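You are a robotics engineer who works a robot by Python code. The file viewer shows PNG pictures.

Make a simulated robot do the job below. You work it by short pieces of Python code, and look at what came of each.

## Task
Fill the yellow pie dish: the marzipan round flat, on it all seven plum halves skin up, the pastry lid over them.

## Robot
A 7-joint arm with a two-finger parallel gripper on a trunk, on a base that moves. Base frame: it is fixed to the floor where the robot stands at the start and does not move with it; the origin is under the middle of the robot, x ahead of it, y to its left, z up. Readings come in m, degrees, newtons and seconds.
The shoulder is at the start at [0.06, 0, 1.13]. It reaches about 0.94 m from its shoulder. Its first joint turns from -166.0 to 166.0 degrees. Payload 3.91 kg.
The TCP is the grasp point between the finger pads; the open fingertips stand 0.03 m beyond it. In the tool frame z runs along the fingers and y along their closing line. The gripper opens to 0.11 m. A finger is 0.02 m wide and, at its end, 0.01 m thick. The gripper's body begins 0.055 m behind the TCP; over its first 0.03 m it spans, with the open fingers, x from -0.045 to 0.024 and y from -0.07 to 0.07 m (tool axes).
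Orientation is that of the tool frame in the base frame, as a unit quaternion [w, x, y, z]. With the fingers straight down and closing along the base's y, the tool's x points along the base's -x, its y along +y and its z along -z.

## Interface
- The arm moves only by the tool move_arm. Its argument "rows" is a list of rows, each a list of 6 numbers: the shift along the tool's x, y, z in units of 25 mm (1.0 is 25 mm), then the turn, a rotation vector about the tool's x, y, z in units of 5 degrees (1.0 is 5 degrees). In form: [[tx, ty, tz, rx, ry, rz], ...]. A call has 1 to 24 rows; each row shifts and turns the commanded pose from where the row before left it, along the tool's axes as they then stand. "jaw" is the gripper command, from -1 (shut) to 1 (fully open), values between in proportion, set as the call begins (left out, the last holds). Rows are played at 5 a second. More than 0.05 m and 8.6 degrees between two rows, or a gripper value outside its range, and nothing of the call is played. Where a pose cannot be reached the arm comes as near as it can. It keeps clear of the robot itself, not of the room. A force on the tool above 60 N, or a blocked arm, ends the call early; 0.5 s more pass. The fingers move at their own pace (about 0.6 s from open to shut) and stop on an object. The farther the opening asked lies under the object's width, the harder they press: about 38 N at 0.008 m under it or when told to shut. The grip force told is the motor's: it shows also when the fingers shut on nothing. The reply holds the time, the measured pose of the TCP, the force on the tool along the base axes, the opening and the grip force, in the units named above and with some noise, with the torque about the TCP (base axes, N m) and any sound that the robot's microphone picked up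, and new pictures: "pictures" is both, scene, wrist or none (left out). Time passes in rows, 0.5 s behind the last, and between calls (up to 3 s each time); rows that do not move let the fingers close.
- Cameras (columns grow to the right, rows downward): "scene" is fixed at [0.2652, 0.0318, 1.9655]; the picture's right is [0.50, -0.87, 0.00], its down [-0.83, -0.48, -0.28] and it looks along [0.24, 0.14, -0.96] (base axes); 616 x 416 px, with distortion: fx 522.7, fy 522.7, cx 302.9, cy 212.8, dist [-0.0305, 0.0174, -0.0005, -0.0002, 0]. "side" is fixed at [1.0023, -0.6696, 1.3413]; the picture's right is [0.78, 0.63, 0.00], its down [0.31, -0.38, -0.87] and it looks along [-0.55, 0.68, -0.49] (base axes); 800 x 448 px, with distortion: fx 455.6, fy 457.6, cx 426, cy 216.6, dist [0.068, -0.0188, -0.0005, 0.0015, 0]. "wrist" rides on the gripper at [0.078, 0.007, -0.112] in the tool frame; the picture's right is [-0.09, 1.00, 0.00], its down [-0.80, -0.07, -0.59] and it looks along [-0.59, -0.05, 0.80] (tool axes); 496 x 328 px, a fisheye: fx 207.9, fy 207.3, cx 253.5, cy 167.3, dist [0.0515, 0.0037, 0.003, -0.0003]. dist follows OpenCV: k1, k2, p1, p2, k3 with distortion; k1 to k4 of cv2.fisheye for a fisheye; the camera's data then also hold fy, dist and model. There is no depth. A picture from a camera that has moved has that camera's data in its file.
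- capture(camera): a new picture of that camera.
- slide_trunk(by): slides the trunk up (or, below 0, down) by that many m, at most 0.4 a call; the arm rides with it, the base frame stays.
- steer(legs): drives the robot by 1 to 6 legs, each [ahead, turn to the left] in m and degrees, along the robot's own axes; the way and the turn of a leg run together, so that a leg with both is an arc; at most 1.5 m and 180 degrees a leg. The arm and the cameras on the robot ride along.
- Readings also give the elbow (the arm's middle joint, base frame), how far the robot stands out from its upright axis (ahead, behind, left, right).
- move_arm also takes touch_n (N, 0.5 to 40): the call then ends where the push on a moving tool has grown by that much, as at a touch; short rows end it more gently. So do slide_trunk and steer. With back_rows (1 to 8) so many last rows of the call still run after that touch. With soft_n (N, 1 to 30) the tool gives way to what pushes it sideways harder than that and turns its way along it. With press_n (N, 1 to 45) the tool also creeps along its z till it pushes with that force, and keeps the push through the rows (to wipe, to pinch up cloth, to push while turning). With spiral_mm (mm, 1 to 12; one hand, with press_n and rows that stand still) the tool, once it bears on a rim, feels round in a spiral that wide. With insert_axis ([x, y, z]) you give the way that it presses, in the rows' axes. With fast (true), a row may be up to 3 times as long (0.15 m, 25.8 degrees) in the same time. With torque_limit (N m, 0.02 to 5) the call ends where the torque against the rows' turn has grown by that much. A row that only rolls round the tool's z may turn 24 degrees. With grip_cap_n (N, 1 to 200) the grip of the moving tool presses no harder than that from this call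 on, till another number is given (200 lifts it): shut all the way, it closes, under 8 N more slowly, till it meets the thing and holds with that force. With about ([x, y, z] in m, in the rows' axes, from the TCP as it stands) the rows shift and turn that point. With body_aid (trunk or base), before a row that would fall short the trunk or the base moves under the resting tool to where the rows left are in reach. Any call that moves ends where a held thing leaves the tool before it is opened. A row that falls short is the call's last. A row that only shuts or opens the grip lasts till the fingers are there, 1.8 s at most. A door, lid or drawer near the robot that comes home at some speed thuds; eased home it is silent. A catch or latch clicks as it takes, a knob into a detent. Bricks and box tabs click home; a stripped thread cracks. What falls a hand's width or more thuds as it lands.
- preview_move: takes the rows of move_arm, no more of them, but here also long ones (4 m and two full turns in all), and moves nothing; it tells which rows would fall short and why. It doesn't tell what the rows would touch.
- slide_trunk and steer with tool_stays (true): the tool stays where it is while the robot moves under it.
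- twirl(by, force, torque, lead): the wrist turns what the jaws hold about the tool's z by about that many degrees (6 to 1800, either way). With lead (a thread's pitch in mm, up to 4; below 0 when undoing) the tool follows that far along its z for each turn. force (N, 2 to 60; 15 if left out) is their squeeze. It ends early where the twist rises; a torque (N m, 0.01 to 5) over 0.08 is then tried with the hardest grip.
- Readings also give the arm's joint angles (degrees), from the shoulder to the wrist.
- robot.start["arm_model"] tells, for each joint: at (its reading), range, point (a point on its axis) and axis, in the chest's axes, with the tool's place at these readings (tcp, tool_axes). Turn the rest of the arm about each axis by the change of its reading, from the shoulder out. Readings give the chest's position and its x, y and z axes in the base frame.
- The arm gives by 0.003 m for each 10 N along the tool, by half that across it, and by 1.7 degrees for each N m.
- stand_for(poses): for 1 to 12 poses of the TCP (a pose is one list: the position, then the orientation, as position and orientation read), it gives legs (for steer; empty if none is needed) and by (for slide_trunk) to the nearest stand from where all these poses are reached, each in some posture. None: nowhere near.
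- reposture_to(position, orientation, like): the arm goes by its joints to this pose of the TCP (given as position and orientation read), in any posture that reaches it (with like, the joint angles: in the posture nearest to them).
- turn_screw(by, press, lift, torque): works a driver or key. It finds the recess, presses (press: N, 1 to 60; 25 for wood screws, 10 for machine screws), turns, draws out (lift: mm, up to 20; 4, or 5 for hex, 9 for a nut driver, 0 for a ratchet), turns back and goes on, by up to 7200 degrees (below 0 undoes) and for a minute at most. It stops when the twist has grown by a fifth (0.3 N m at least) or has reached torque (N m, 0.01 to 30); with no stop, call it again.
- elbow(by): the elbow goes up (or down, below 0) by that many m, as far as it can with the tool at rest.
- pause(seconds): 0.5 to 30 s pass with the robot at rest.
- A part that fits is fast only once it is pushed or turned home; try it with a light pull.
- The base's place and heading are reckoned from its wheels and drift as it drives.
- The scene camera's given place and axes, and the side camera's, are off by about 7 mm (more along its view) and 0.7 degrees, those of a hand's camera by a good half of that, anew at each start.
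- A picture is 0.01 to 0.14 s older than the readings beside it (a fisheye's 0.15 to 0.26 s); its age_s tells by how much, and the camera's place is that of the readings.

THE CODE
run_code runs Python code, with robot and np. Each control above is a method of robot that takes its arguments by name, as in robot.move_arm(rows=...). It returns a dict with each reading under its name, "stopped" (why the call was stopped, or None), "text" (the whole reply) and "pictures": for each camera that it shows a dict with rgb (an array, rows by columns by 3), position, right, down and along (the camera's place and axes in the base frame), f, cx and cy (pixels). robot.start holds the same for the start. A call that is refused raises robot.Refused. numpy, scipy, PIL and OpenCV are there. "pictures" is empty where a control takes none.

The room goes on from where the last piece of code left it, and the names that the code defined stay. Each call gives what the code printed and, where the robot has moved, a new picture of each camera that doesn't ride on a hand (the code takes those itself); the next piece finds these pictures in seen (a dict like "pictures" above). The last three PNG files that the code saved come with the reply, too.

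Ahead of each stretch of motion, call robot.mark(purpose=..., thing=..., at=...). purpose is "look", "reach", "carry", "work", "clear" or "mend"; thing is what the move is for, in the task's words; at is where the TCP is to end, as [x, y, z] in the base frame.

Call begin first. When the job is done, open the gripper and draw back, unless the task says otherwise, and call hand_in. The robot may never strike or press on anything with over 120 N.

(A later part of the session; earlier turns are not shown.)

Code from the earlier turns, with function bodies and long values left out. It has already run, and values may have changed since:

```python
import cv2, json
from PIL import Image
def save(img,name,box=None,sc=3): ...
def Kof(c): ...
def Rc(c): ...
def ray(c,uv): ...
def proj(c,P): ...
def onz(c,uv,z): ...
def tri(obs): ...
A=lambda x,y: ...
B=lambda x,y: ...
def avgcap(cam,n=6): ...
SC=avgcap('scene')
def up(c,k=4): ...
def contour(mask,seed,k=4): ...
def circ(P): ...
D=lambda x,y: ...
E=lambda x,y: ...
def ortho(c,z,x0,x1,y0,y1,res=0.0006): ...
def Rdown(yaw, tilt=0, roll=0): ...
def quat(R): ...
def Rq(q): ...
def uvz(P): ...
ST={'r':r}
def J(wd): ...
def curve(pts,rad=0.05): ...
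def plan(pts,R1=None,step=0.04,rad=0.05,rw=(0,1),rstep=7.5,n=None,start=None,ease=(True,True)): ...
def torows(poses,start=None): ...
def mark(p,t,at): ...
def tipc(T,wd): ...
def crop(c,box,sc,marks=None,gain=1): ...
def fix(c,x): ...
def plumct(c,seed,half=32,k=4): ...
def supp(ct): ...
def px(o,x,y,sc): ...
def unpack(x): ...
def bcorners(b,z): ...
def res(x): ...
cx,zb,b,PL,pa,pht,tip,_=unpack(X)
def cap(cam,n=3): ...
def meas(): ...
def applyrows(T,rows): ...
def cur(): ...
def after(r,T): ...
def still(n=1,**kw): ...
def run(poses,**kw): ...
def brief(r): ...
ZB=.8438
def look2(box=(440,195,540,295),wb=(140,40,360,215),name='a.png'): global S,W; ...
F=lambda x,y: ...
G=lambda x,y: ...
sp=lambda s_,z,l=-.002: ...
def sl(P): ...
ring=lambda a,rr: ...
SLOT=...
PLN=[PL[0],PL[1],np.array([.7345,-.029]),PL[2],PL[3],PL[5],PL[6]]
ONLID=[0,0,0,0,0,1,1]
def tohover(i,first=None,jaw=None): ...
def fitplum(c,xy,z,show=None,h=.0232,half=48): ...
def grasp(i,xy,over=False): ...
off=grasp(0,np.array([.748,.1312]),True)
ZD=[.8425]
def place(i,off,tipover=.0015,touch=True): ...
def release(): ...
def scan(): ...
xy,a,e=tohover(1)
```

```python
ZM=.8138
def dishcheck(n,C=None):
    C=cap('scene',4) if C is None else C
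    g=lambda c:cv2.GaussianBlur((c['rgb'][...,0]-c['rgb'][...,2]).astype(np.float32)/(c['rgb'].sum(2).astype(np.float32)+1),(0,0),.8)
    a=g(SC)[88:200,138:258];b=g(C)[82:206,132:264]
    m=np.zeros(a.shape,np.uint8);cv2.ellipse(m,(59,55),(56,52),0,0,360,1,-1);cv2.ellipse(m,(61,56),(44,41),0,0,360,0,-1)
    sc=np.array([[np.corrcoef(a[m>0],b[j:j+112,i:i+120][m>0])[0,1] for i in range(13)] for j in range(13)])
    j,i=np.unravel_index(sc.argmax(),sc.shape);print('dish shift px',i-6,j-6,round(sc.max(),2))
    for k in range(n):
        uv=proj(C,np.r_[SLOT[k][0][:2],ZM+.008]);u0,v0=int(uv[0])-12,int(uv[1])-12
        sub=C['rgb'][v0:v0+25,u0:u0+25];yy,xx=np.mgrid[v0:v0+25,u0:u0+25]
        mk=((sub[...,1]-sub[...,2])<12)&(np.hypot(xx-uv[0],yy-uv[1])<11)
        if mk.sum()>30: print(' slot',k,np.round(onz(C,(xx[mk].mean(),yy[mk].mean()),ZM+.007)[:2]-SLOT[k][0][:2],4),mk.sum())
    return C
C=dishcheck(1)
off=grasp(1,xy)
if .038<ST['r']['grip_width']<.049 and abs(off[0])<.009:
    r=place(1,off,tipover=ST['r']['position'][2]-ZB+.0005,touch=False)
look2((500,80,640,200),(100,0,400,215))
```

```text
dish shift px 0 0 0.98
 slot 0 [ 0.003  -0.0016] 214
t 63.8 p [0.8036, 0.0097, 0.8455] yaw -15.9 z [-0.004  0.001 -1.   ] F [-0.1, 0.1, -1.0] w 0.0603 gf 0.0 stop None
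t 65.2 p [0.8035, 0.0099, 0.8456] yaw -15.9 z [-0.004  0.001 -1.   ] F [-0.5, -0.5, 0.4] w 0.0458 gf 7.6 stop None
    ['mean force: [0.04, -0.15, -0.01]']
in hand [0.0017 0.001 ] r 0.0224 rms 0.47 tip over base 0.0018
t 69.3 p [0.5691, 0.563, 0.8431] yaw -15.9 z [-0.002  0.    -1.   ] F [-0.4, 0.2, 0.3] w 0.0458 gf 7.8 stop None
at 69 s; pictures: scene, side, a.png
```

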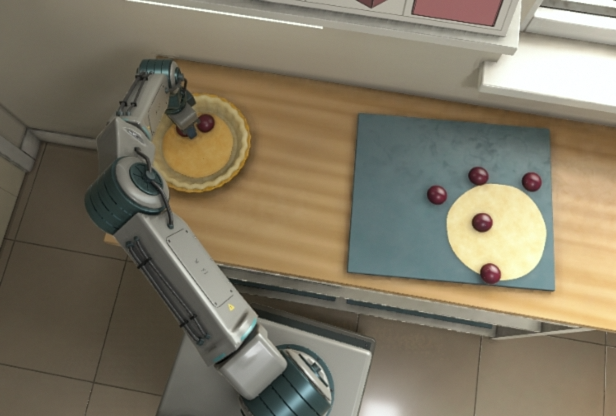

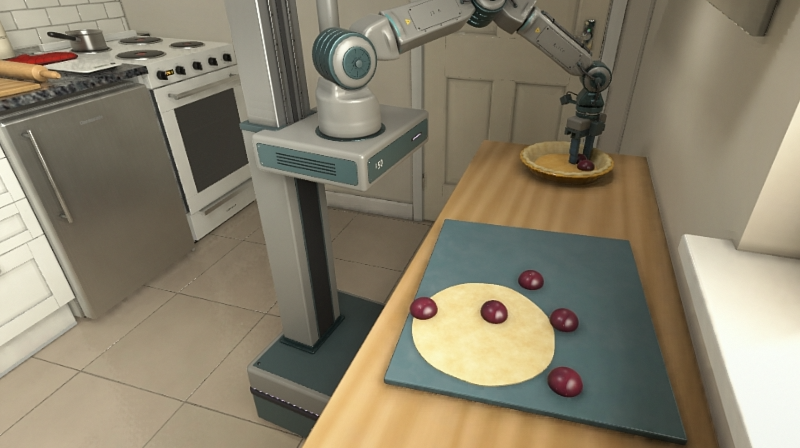

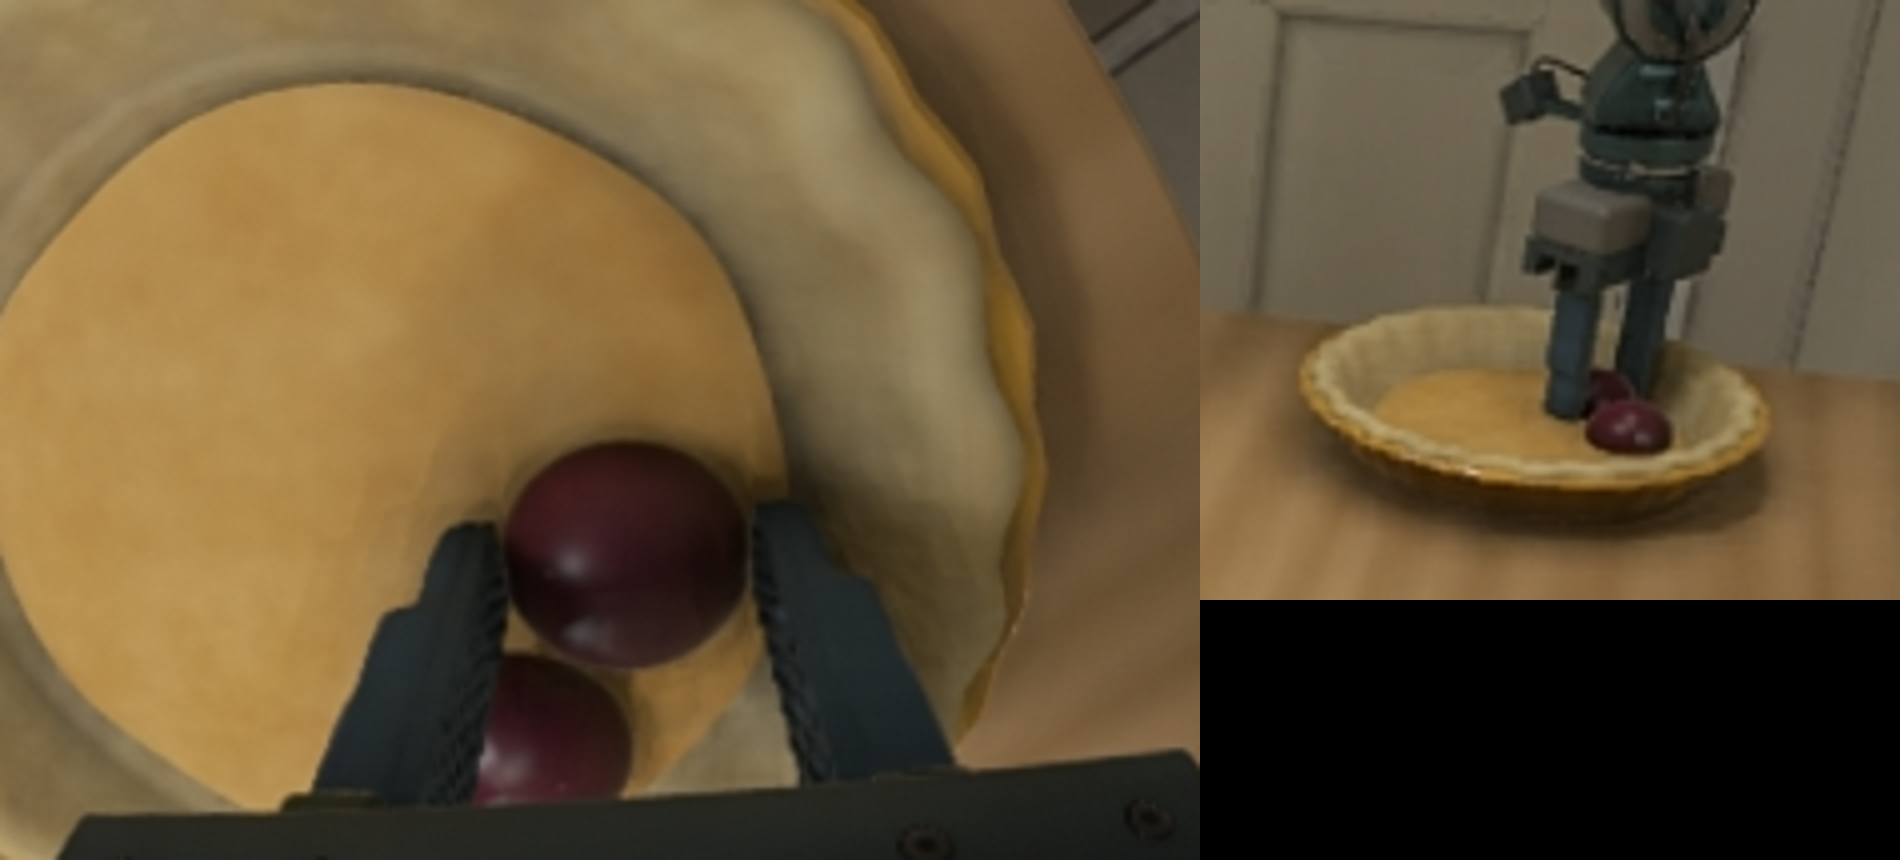

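```python
def cycle(i):
    release()
    xy,a,e=tohover(i)
    dishcheck(i)
    if e>1.5 or np.linalg.norm(xy-PLN[i])>.006: print('check');return
    off=grasp(i,xy)
    if .038<ST['r']['grip_width']<.049 and abs(off[0])<.009:
        place(i,off,tipover=ST['r']['position'][2]-ZB-.002*ONLID[i]+.0003,touch=False)
    look2((500,80,640,200),(100,0,400,215),'b.png')
scan()
cycle(2)
```

```text
[(0, None), (1, None), (2, [-0.0001, 0.0008], 0.2), (3, [0.0011, -0.0013], 0.2), (4, [0.0009, -0.001], 0.3), (5, [0.0003, -0.0001], 0.2), (6, [-0.001, -0.0005], 0.4)]
t 69.9 p [0.5685, 0.5627, 0.844] yaw -16.0 z [-0.002 -0.002 -1.   ] F [-0.3, -2.4, 1.8] w 0.0513 gf 0.0 stop None
    ['mean force: [-0.99, -1.83, 1.56]']
t 73.8 p [0.7341, -0.0283, 0.8834] yaw 56.1 z [-0.     0.004 -1.   ] F [-0.9, -0.1, -0.5] w 0.0516 gf 0.1 stop None
plum [ 0.7322 -0.028 ] off [-0.0023  0.001 ] r 0.0226 rms 0.3
dish shift px 0 0 0.99
 slot 0 [ 0.0029 -0.0012] 214
 slot 1 [ 0.0013 -0.0019] 217
t 74.7 p [0.7312, -0.0291, 0.8448] yaw 56.1 z [ 0.001  0.003 -1.   ] F [0.0, -0.4, 0.3] w 0.0598 gf 0.0 stop None
t 76.5 p [0.7305, -0.0274, 0.8437] yaw 56.1 z [ 0.002  0.001 -1.   ] F [0.6, -0.2, -0.4] w 0.0424 gf 8.8 stop None
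    ['mean force: [-0.06, -0.04, 0.31]']
in hand [ 0.001  -0.0013] r 0.022 rms 0.93 tip over base -0.0001
t 80.7 p [0.508, 0.5418, 0.8422] yaw 56.1 z [ 0.003  0.004 -1.   ] F [-0.5, 0.7, 4.4] w 0.0424 gf 8.4 stop None
at 81 s; pictures: scene, side, a.png, b.png
```

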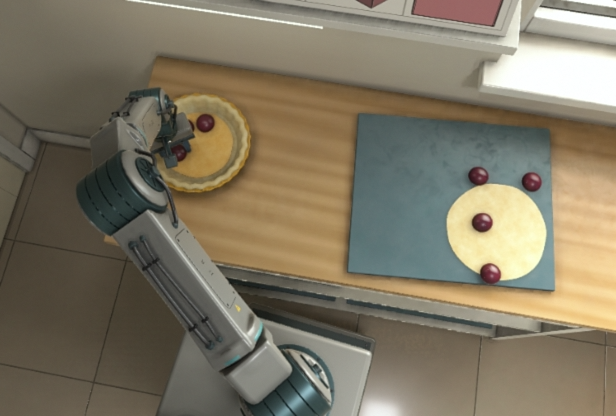

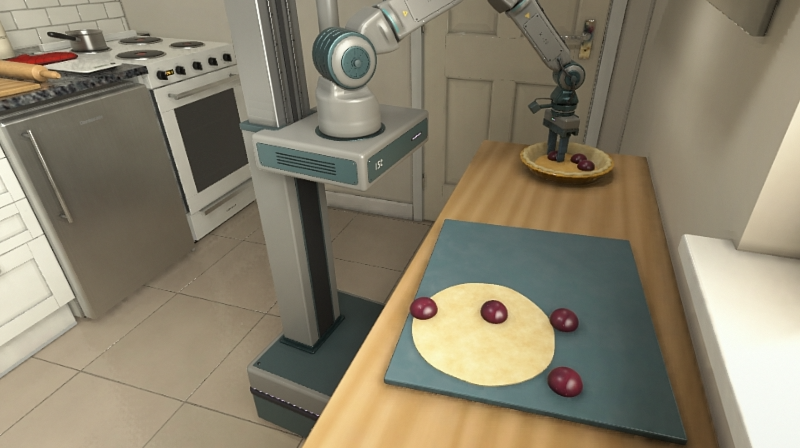

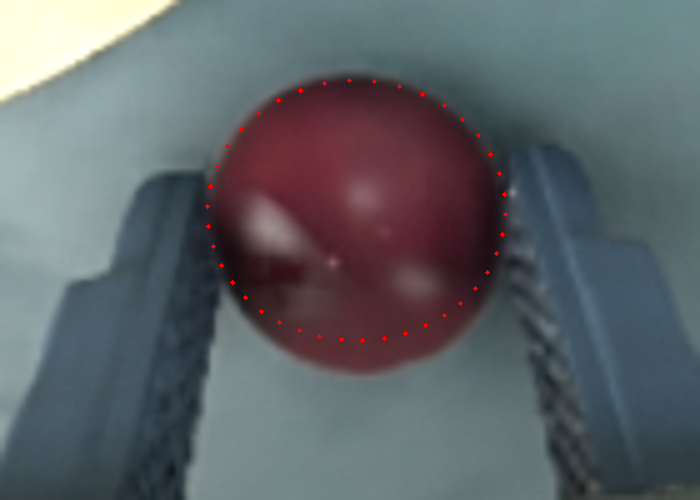

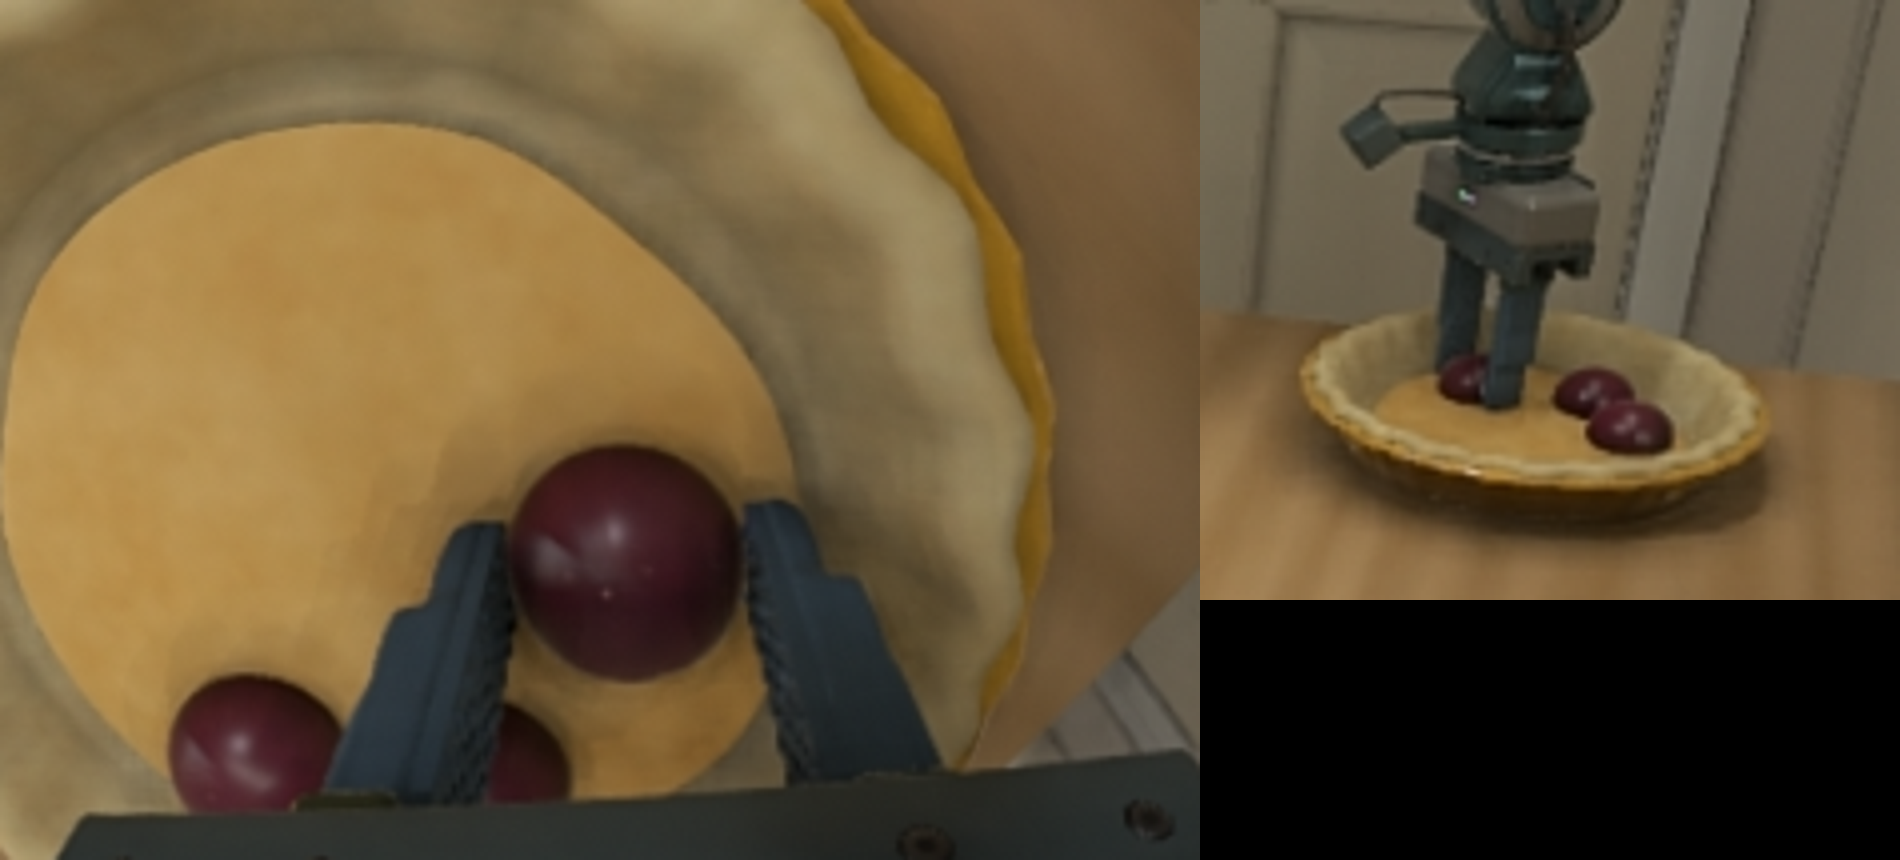

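```python
def release(up=.0,dw=.005):
    p,R=cur();mark('clear','plum half',p);w0=ST['r']['grip_width']
    return run([(p+[0,0,up],R)],jaw=J(w0+dw))
def cycle(i,up=0.):
    release(up)
    xy,a,e=tohover(i)
    dishcheck(i)
    if e>1.5 or np.linalg.norm(xy-PLN[i])>.006: print('check');return
    off=grasp(i,xy)
    if .038<ST['r']['grip_width']<.049 and abs(off[0])<.009:
        place(i,off,tipover=.002,touch=False)
    look2((500,80,640,200),(100,0,400,215),'b.png')
scan()
cycle(3,up=.0015)
```

```text
[(0, None), (1, None), (2, None), (3, [0.0011, -0.0013], 0.2), (4, [0.0009, -0.0009], 0.3), (5, [0.0002, -0.0002], 0.2), (6, [-0.0012, -0.0006], 0.4)]
t 81.3 p [0.5082, 0.5415, 0.8423] yaw 56.1 z [-0.     0.004 -1.   ] F [0.2, 1.7, 0.4] w 0.0472 gf 0.0 stop None
t 85.6 p [0.8218, -0.0895, 0.8827] yaw 56.1 z [-0.     0.004 -1.   ] F [0.0, -0.3, 0.0] w 0.0473 gf 0.2 stop None
plum [ 0.8236 -0.0904] off [-0.0001 -0.0024] r 0.0227 rms 0.54
dish shift px 0 0 0.99
 slot 0 [ 0.0029 -0.0012] 214
 slot 1 [ 0.0014 -0.0019] 216
 slot 2 [ 0.0016 -0.    ] 220
t 86.7 p [0.8209, -0.0915, 0.8444] yaw 56.1 z [ 0.002  0.001 -1.   ] F [-0.1, -0.3, 0.6] w 0.0604 gf 0.0 stop None
t 88.1 p [0.8215, -0.0904, 0.8433] yaw 56.1 z [ 0.002  0.001 -1.   ] F [-0.7, -0.8, -0.6] w 0.0441 gf 5.2 stop None
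    ['mean force: [0.02, 0.15, 0.32]']
in hand [-0.0029 -0.0007] r 0.0227 rms 0.83 tip over base -0.0005
t 92.1 p [0.5955, 0.4773, 0.8424] yaw 56.1 z [ 0.001  0.003 -1.   ] F [-0.9, -0.6, 0.3] w 0.0442 gf 6.0 stop None
at 92 s; pictures: scene, side, a.png, b.png
```

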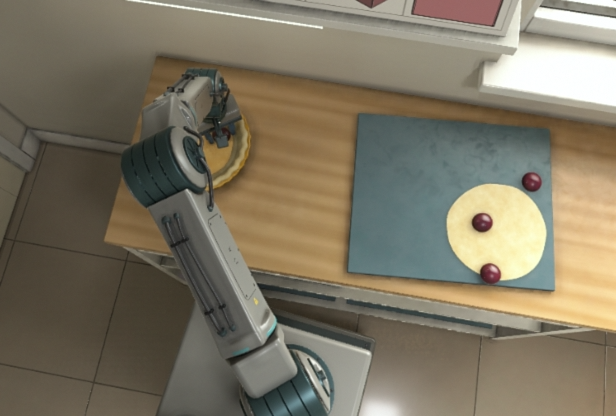

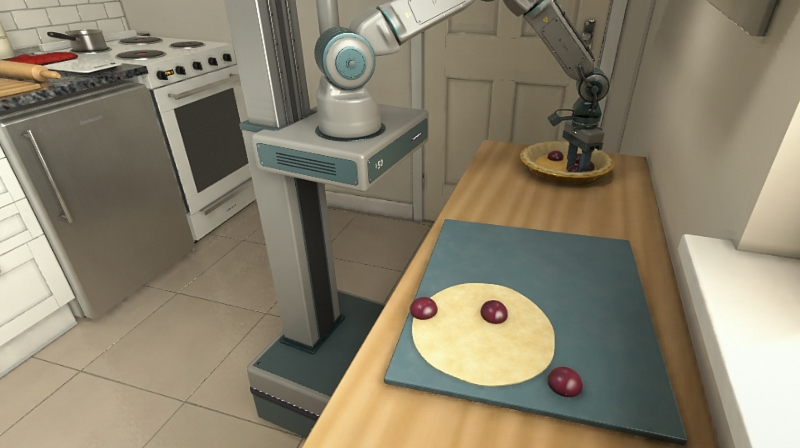

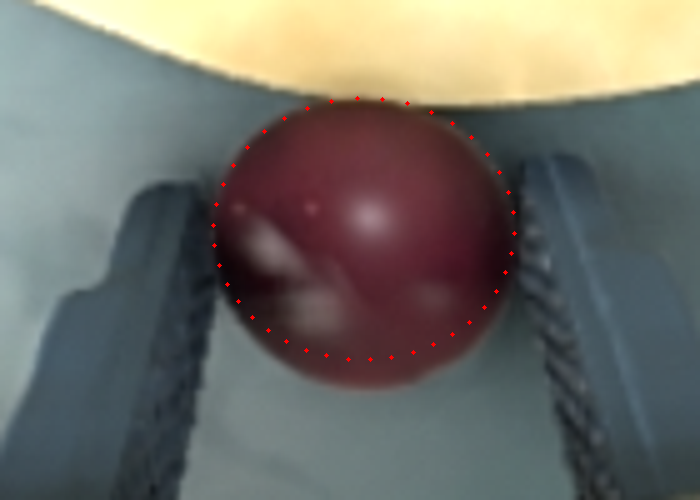

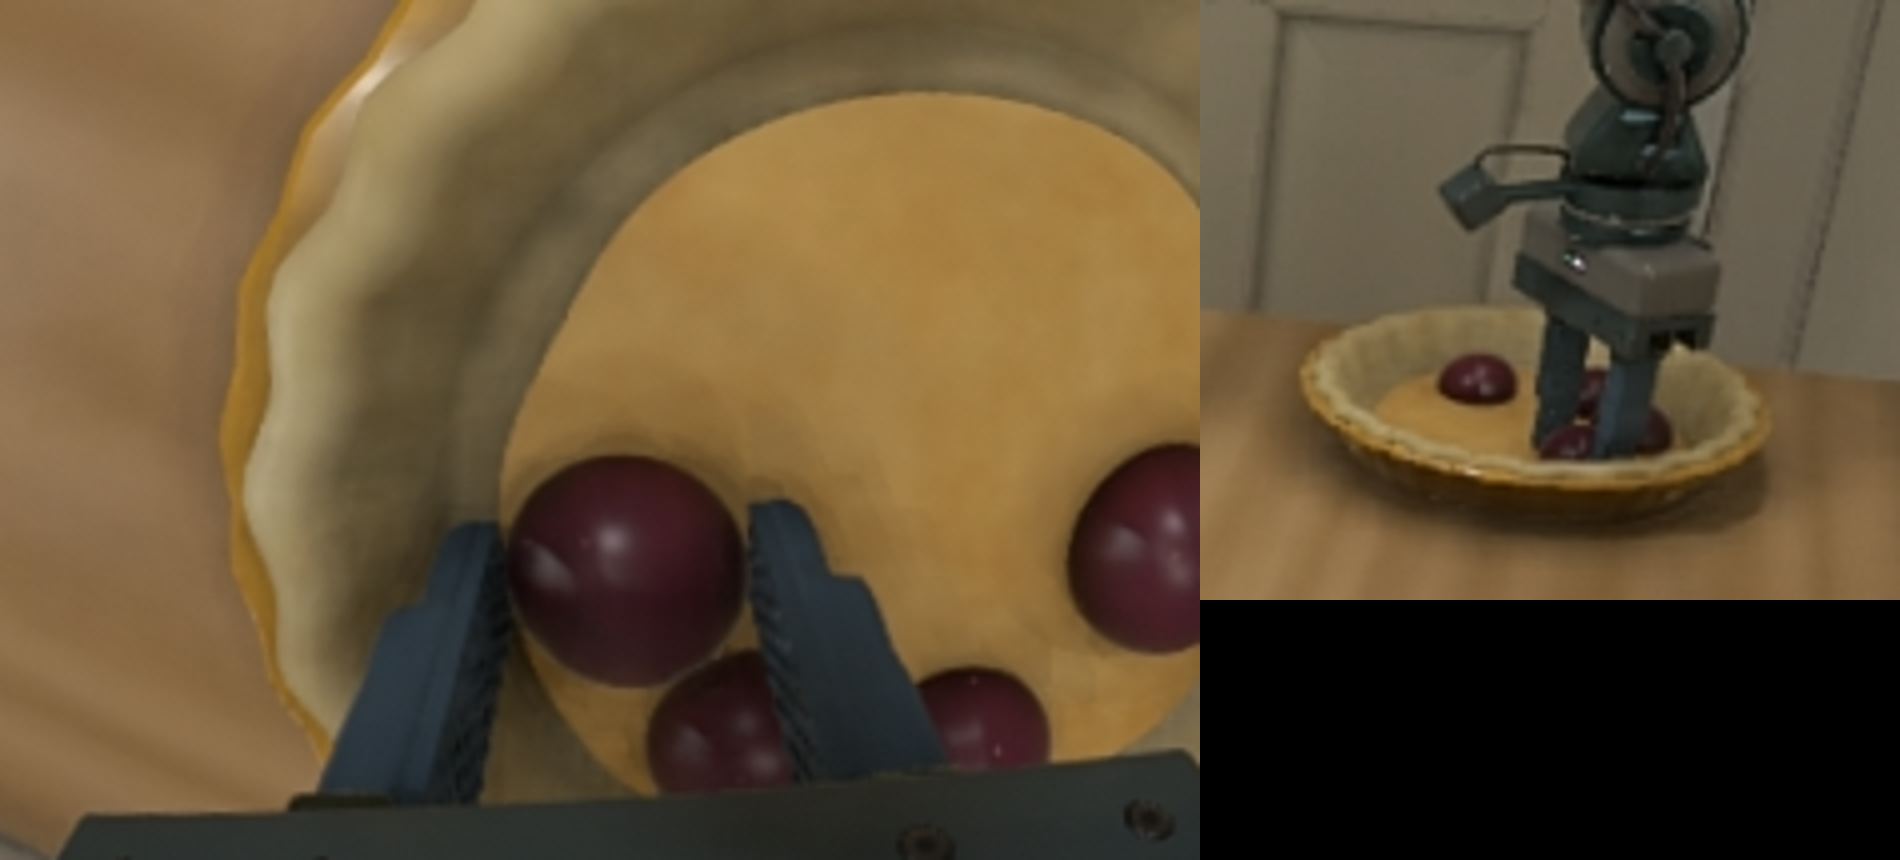

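```python
p,R=cur();m=meas()[0];print(m-p);ST['cmd']=(p+.5*(m-p),R)
xy=PLN[4];p=cur()[0]
ps=plan([p+[0,0,.905-p[2]],np.r_[xy,.915],np.r_[xy,.846]],Rdown(SLOT[4][1]),step=.049,rad=.045,rw=(.12,.9),rstep=8);print(len(ps))
pv=robot.preview_move(rows=torows(ps))['text'];print(pv)
scan()
if pv.startswith('every row is in reach'): cycle(4)
```

```text
[-0.0021  0.0004 -0.0018]
19
every row is in reach
[(0, None), (1, None), (2, None), (3, None), (4, [0.0009, -0.001], 0.3), (5, [0.0002, -0.0001], 0.2), (6, [-0.0011, -0.0005], 0.4)]
t 92.7 p [0.5956, 0.4778, 0.8432] yaw 56.1 z [-0.001  0.002 -1.   ] F [-1.4, 1.4, 0.0] w 0.0489 gf 0.1 stop None
    ['mean force: [-1.27, 0.61, 0.18]']
t 97.1 p [0.8766, -0.2001, 0.8832] yaw -15.9 z [-0.002  0.002 -1.   ] F [0.8, -0.8, -0.4] w 0.0488 gf 0.1 stop None
plum [ 0.8784 -0.2007] off [ 0.0026 -0.0009] r 0.023 rms 0.57
dish shift px 0 0 0.98
 slot 0 [ 0.0033 -0.0016] 221
 slot 1 [ 0.0019 -0.0023] 215
 slot 2 [ 0.0022 -0.0006] 217
 slot 3 [ 0.0004 -0.0023] 219
t 98.0 p [0.8796, -0.2012, 0.8452] yaw -15.9 z [ 0.     0.002 -1.   ] F [1.0, 0.6, 1.0] w 0.0601 gf 0.1 stop None
t 99.4 p [0.8795, -0.2013, 0.8449] yaw -15.9 z [-0.002  0.    -1.   ] F [-0.5, -0.8, 0.2] w 0.0442 gf 6.8 stop None
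    ['mean force: [-0.21, -0.04, 0.18]']
in hand [0.0032 0.0008] r 0.0224 rms 0.7 tip over base 0.0011
t 104.1 p [0.5421, 0.4556, 0.8428] yaw -15.9 z [-0.002  0.    -1.   ] F [0.2, 0.6, -0.2] w 0.0442 gf 6.5 stop None
at 104 s; pictures: scene, side, a.png, b.png
```

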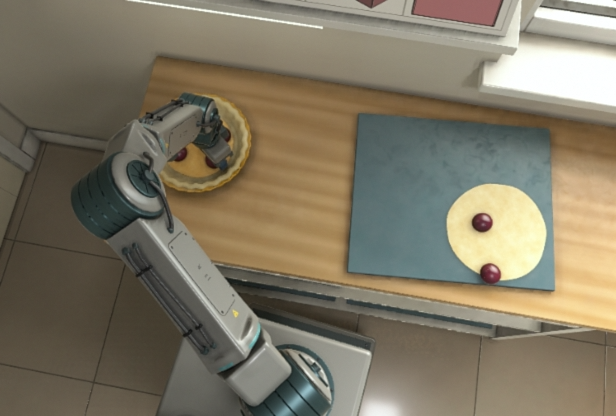

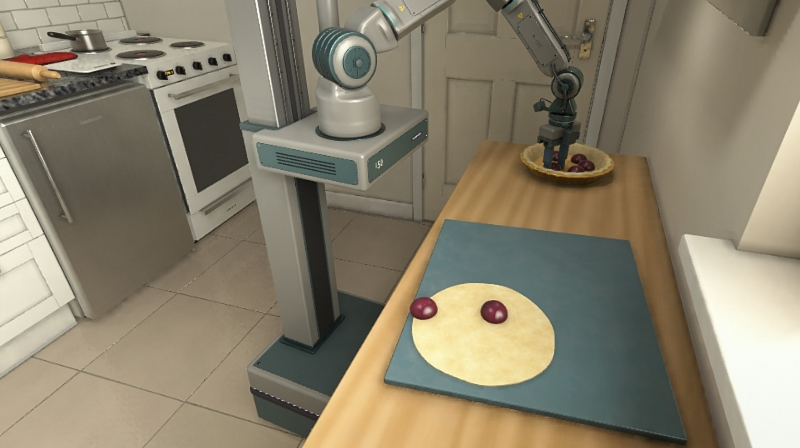

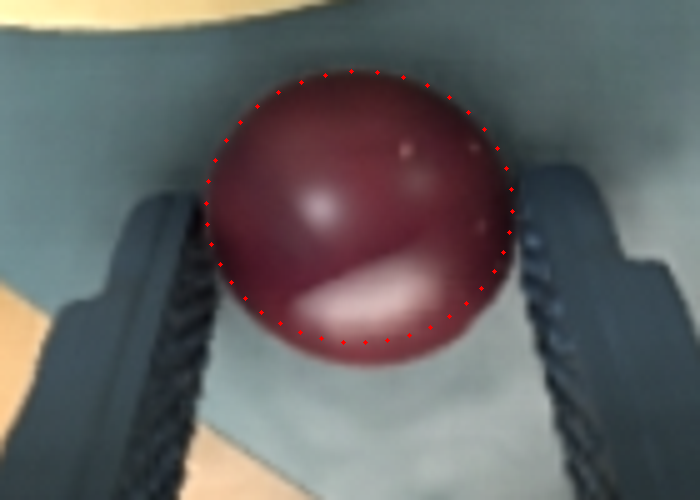

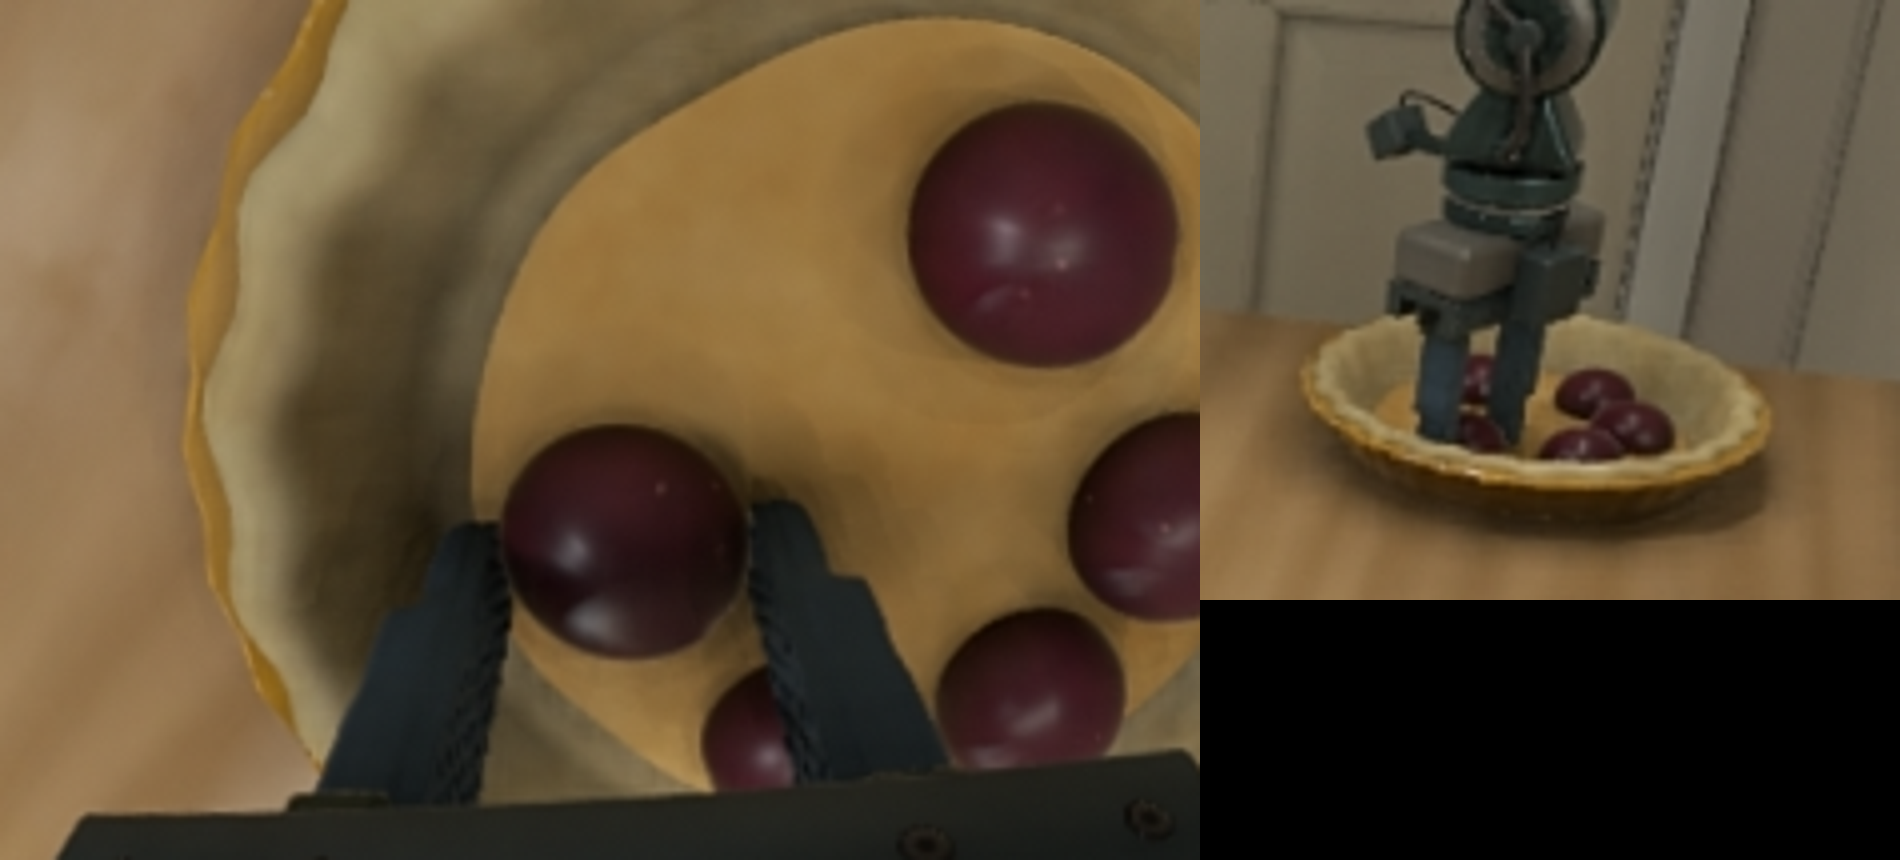

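```python
def grasp(i,xy,over=False):
    R=Rdown(SLOT[i][1]);g=np.r_[xy,ZB+.002+.003*ONLID[i]]
    mark('reach','plum half',g)
    r=run(plan([np.r_[xy,.882],g] if over else [g],R,step=.025,rad=.02),jaw=J(.058))
    r=still(1,jaw=-1,grip_cap_n=9)
    if r['gripper_force']<3: r=still(1,jaw=-1)
    W=cap('wrist');T=meas();sh=[]
    xy2,a,e=fitplum(W,xy,zb+.002*ONLID[i],sh)
    off=T[1].T@(np.r_[xy2,T[0][2]]-T[0]);print('in hand',off[:2],'r',round(a,4),'rms',round(e,2),'tip over base',round(T[0][2]-ZB-.002*ONLID[i],4))
    Image.fromarray(sh[0]).save('a.png');return off
scan()
release()
xy,a,e=tohover(5)
C=dishcheck(5)
Image.fromarray(crop(C,(135,85,265,205),7,np.array([proj(C,np.r_[s_[0][:2],ZM+.008]) for s_ in SLOT]),1.3)).save('b.png')
```

```text
[(0, None), (1, None), (2, None), (3, None), (4, None), (5, [0.0002, -0.0001], 0.2), (6, [-0.0012, -0.0006], 0.4)]
t 104.7 p [0.5421, 0.456, 0.8425] yaw -15.9 z [-0.002  0.    -1.   ] F [0.4, 0.5, -0.1] w 0.049 gf 0.0 stop None
    ['mean force: [-0.34, 0.34, -0.18]']
t 108.6 p [0.7305, -0.1457, 0.8839] yaw -69.6 z [-0.001 -0.002 -1.   ] F [-0.2, -0.1, -0.2] w 0.049 gf 0.1 stop None
plum [ 0.7317 -0.1478] off [ 0.0033 -0.0026] r 0.0219 rms 0.6
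dish shift px 0 0 0.98
 slot 0 [ 0.0033 -0.0016] 221
 slot 1 [ 0.002  -0.0023] 213
 slot 2 [ 0.0021 -0.0007] 217
 slot 3 [ 0.0002 -0.0023] 221
 slot 4 [ 0.0022 -0.0004] 222
at 109 s; pictures: scene, side, a.png, b.png
```

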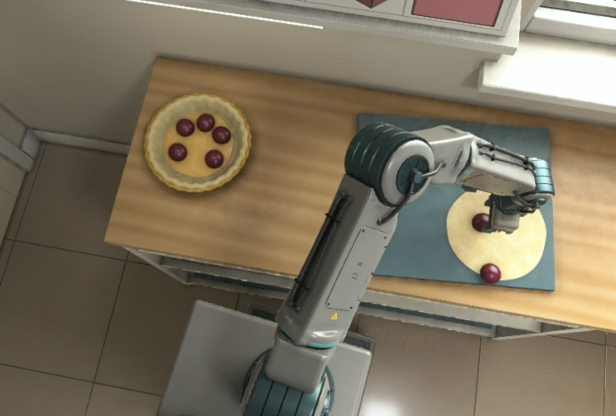

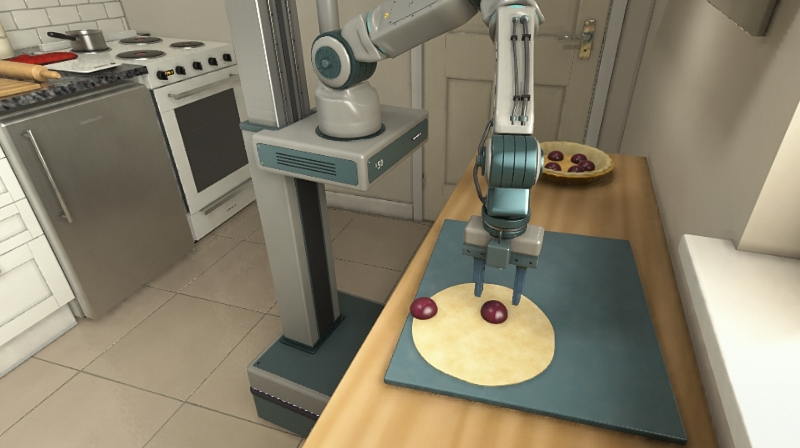

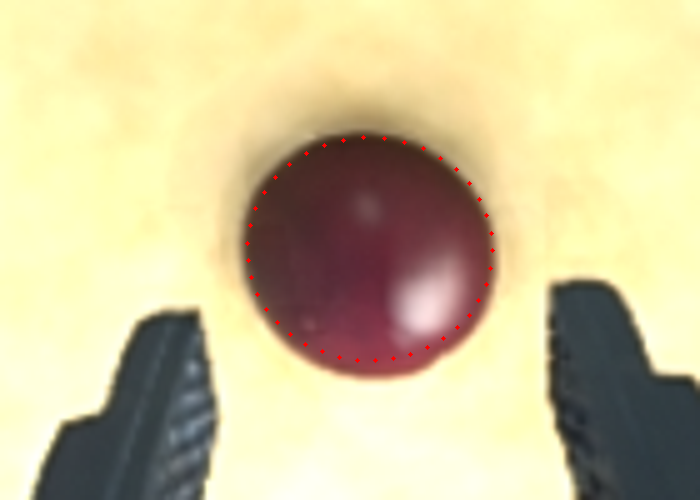

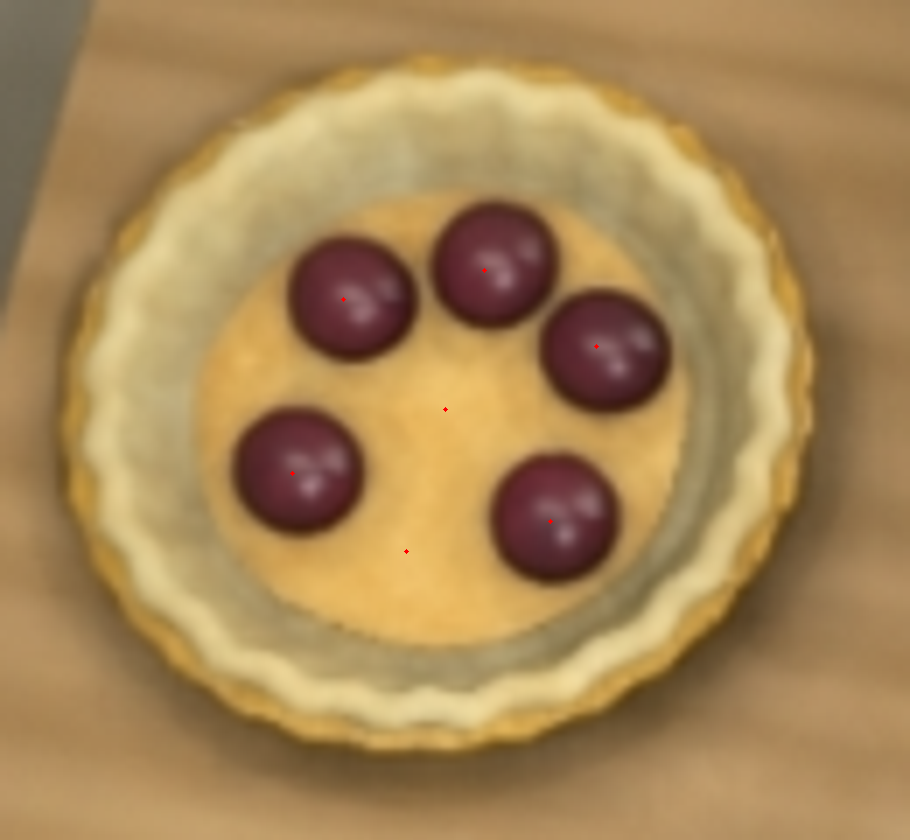

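```python
xy2=xy-(meas()[0]-cur()[0])[:2];print(xy2)
off=grasp(5,xy2)
if .038<ST['r']['grip_width']<.049 and abs(off[0])<.009:
    place(5,off,tipover=.003,touch=False)
look2((500,80,640,200),(100,0,400,215),'b.png')
```

```text
[ 0.7296 -0.1474]
t 109.5 p [0.7309, -0.1489, 0.8474] yaw -70.2 z [ 0.001 -0.006 -1.   ] F [0.0, -0.6, 0.1] w 0.0584 gf 0.1 stop None
t 110.9 p [0.7308, -0.1485, 0.8473] yaw -70.2 z [-0.002 -0.003 -1.   ] F [-0.2, 0.1, 0.6] w 0.0434 gf 7.9 stop None
    ['mean force: [-0.3, 0.15, 0.11]']
in hand [0.0029 0.0018] r 0.0219 rms 0.72 tip over base 0.0015
t 115.6 p [0.5074, 0.4886, 0.843] yaw -69.8 z [-0.001  0.006 -1.   ] F [0.6, 0.5, 0.2] w 0.0434 gf 8.0 stop None
at 116 s; pictures: scene, side, a.png, b.png
```

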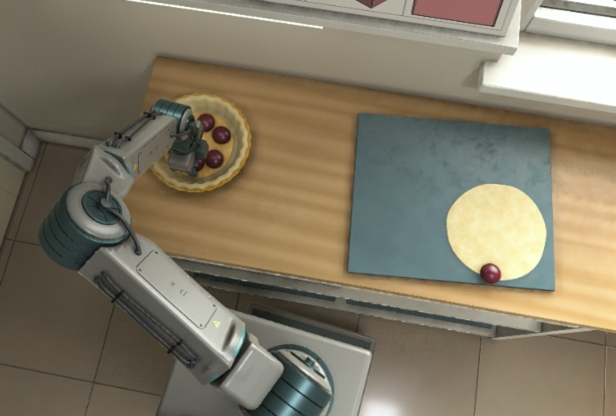

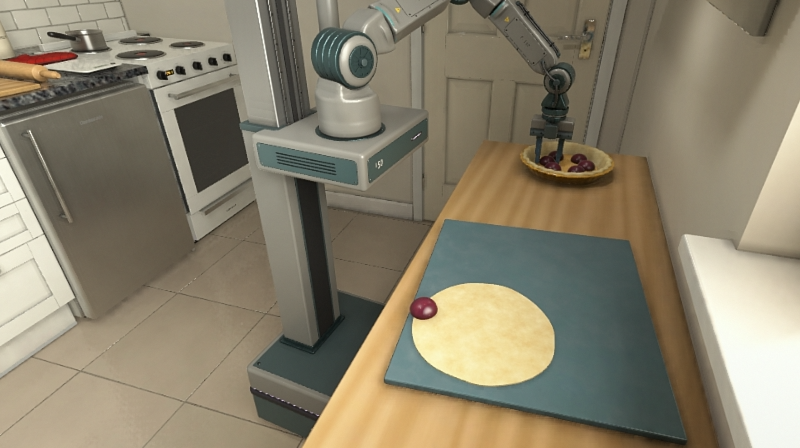

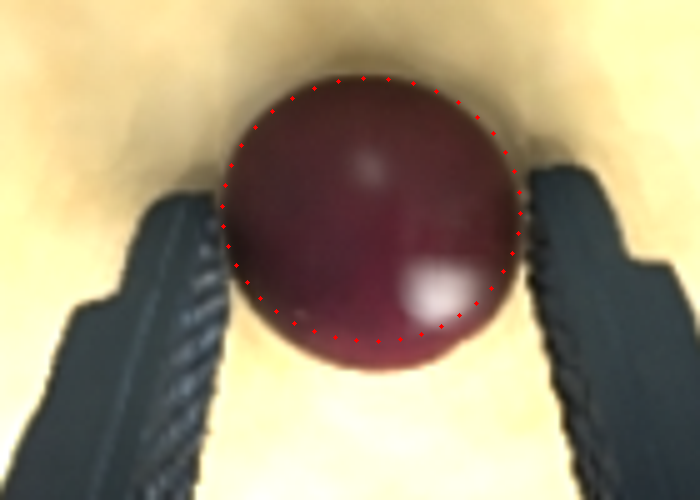

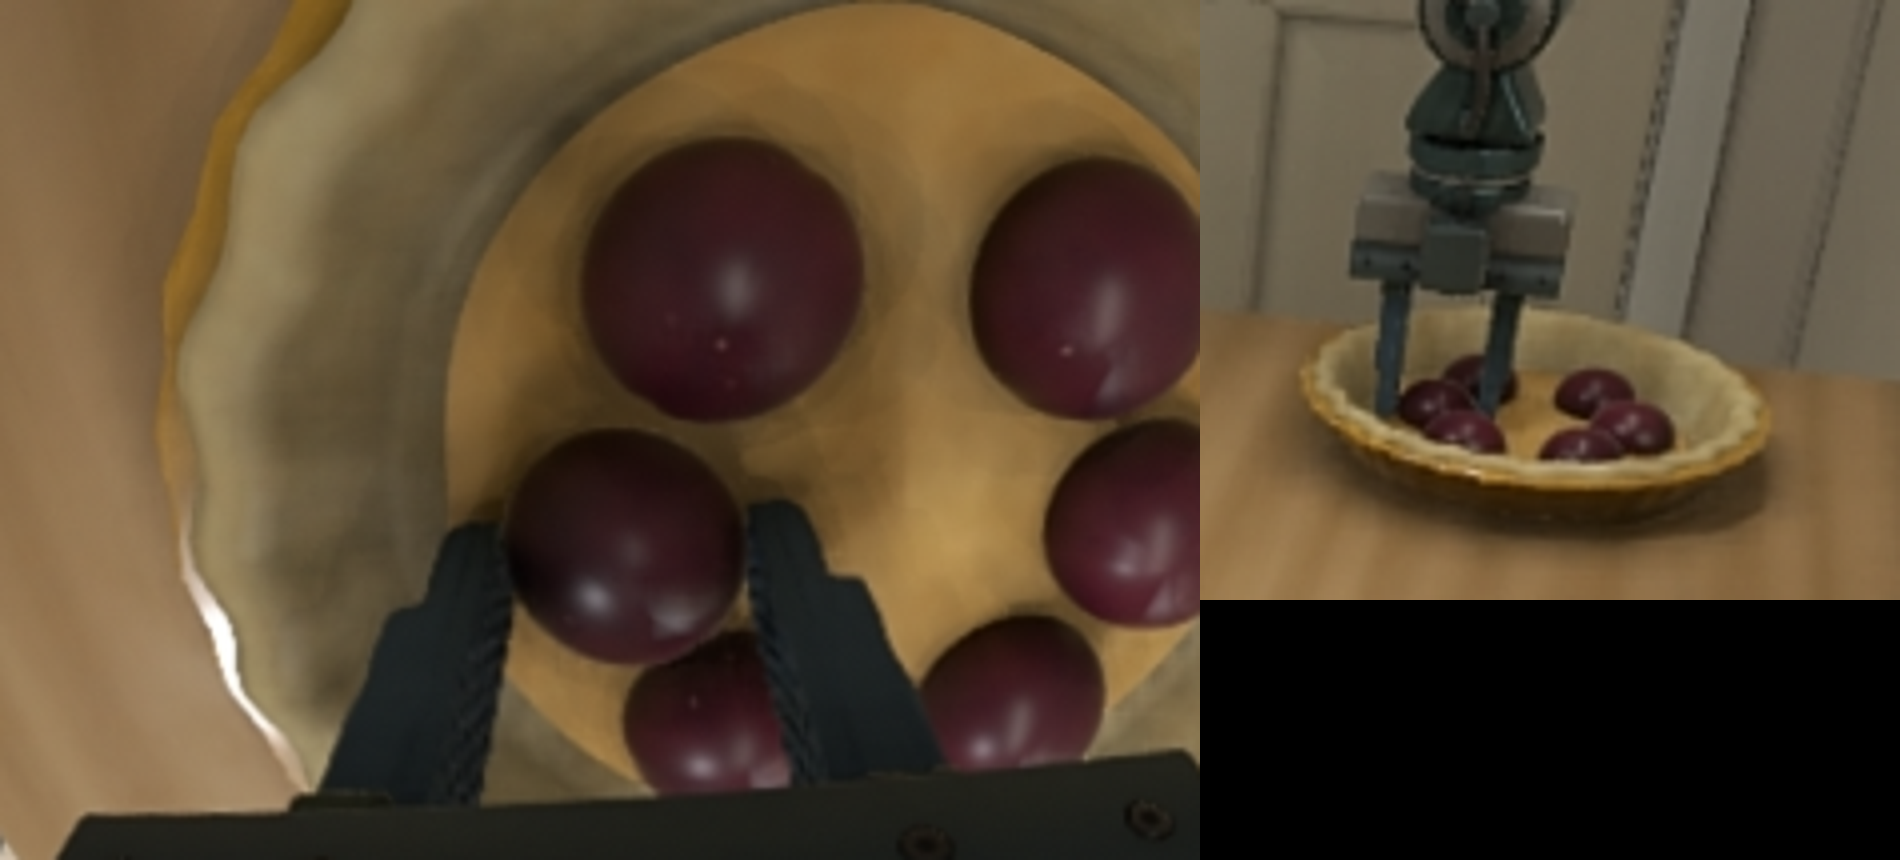

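```python
scan()
release()
xy,a,e=tohover(6)
C=dishcheck(6)
Image.fromarray(crop(C,(135,85,265,205),7,np.array([proj(C,np.r_[s_[0][:2],ZM+.008]) for s_ in SLOT]),1.3)).save('b.png')
print(meas()[0]-cur()[0])
```

```text
[(0, None), (1, None), (2, None), (3, None), (4, None), (5, None), (6, [-0.001, -0.0005], 0.4)]
t 116.1 p [0.5073, 0.489, 0.843] yaw -69.8 z [ 0.001  0.004 -1.   ] F [0.8, -0.6, 0.0] w 0.0488 gf 0.0 stop None
    ['mean force: [0.36, 0.12, -0.27]']
t 120.4 p [0.633, -0.2148, 0.8826] yaw 20.1 z [ 0.002 -0.002 -1.   ] F [-0.3, -0.4, 0.8] w 0.0488 gf 0.0 stop None
plum [ 0.6329 -0.214 ] off [ 0.0003 -0.0014] r 0.0223 rms 0.51
dish shift px 0 0 0.98
 slot 0 [ 0.0032 -0.0017] 220
 slot 1 [ 0.002  -0.0023] 215
 slot 2 [ 0.002  -0.0011] 221
 slot 3 [ 0.0003 -0.0023] 218
 slot 4 [0.0009 0.0006] 240
 slot 5 [ 0.004  -0.0011] 236
[ 0.0005 -0.0023 -0.0024]
at 120 s; pictures: scene, side, a.png, b.png
```

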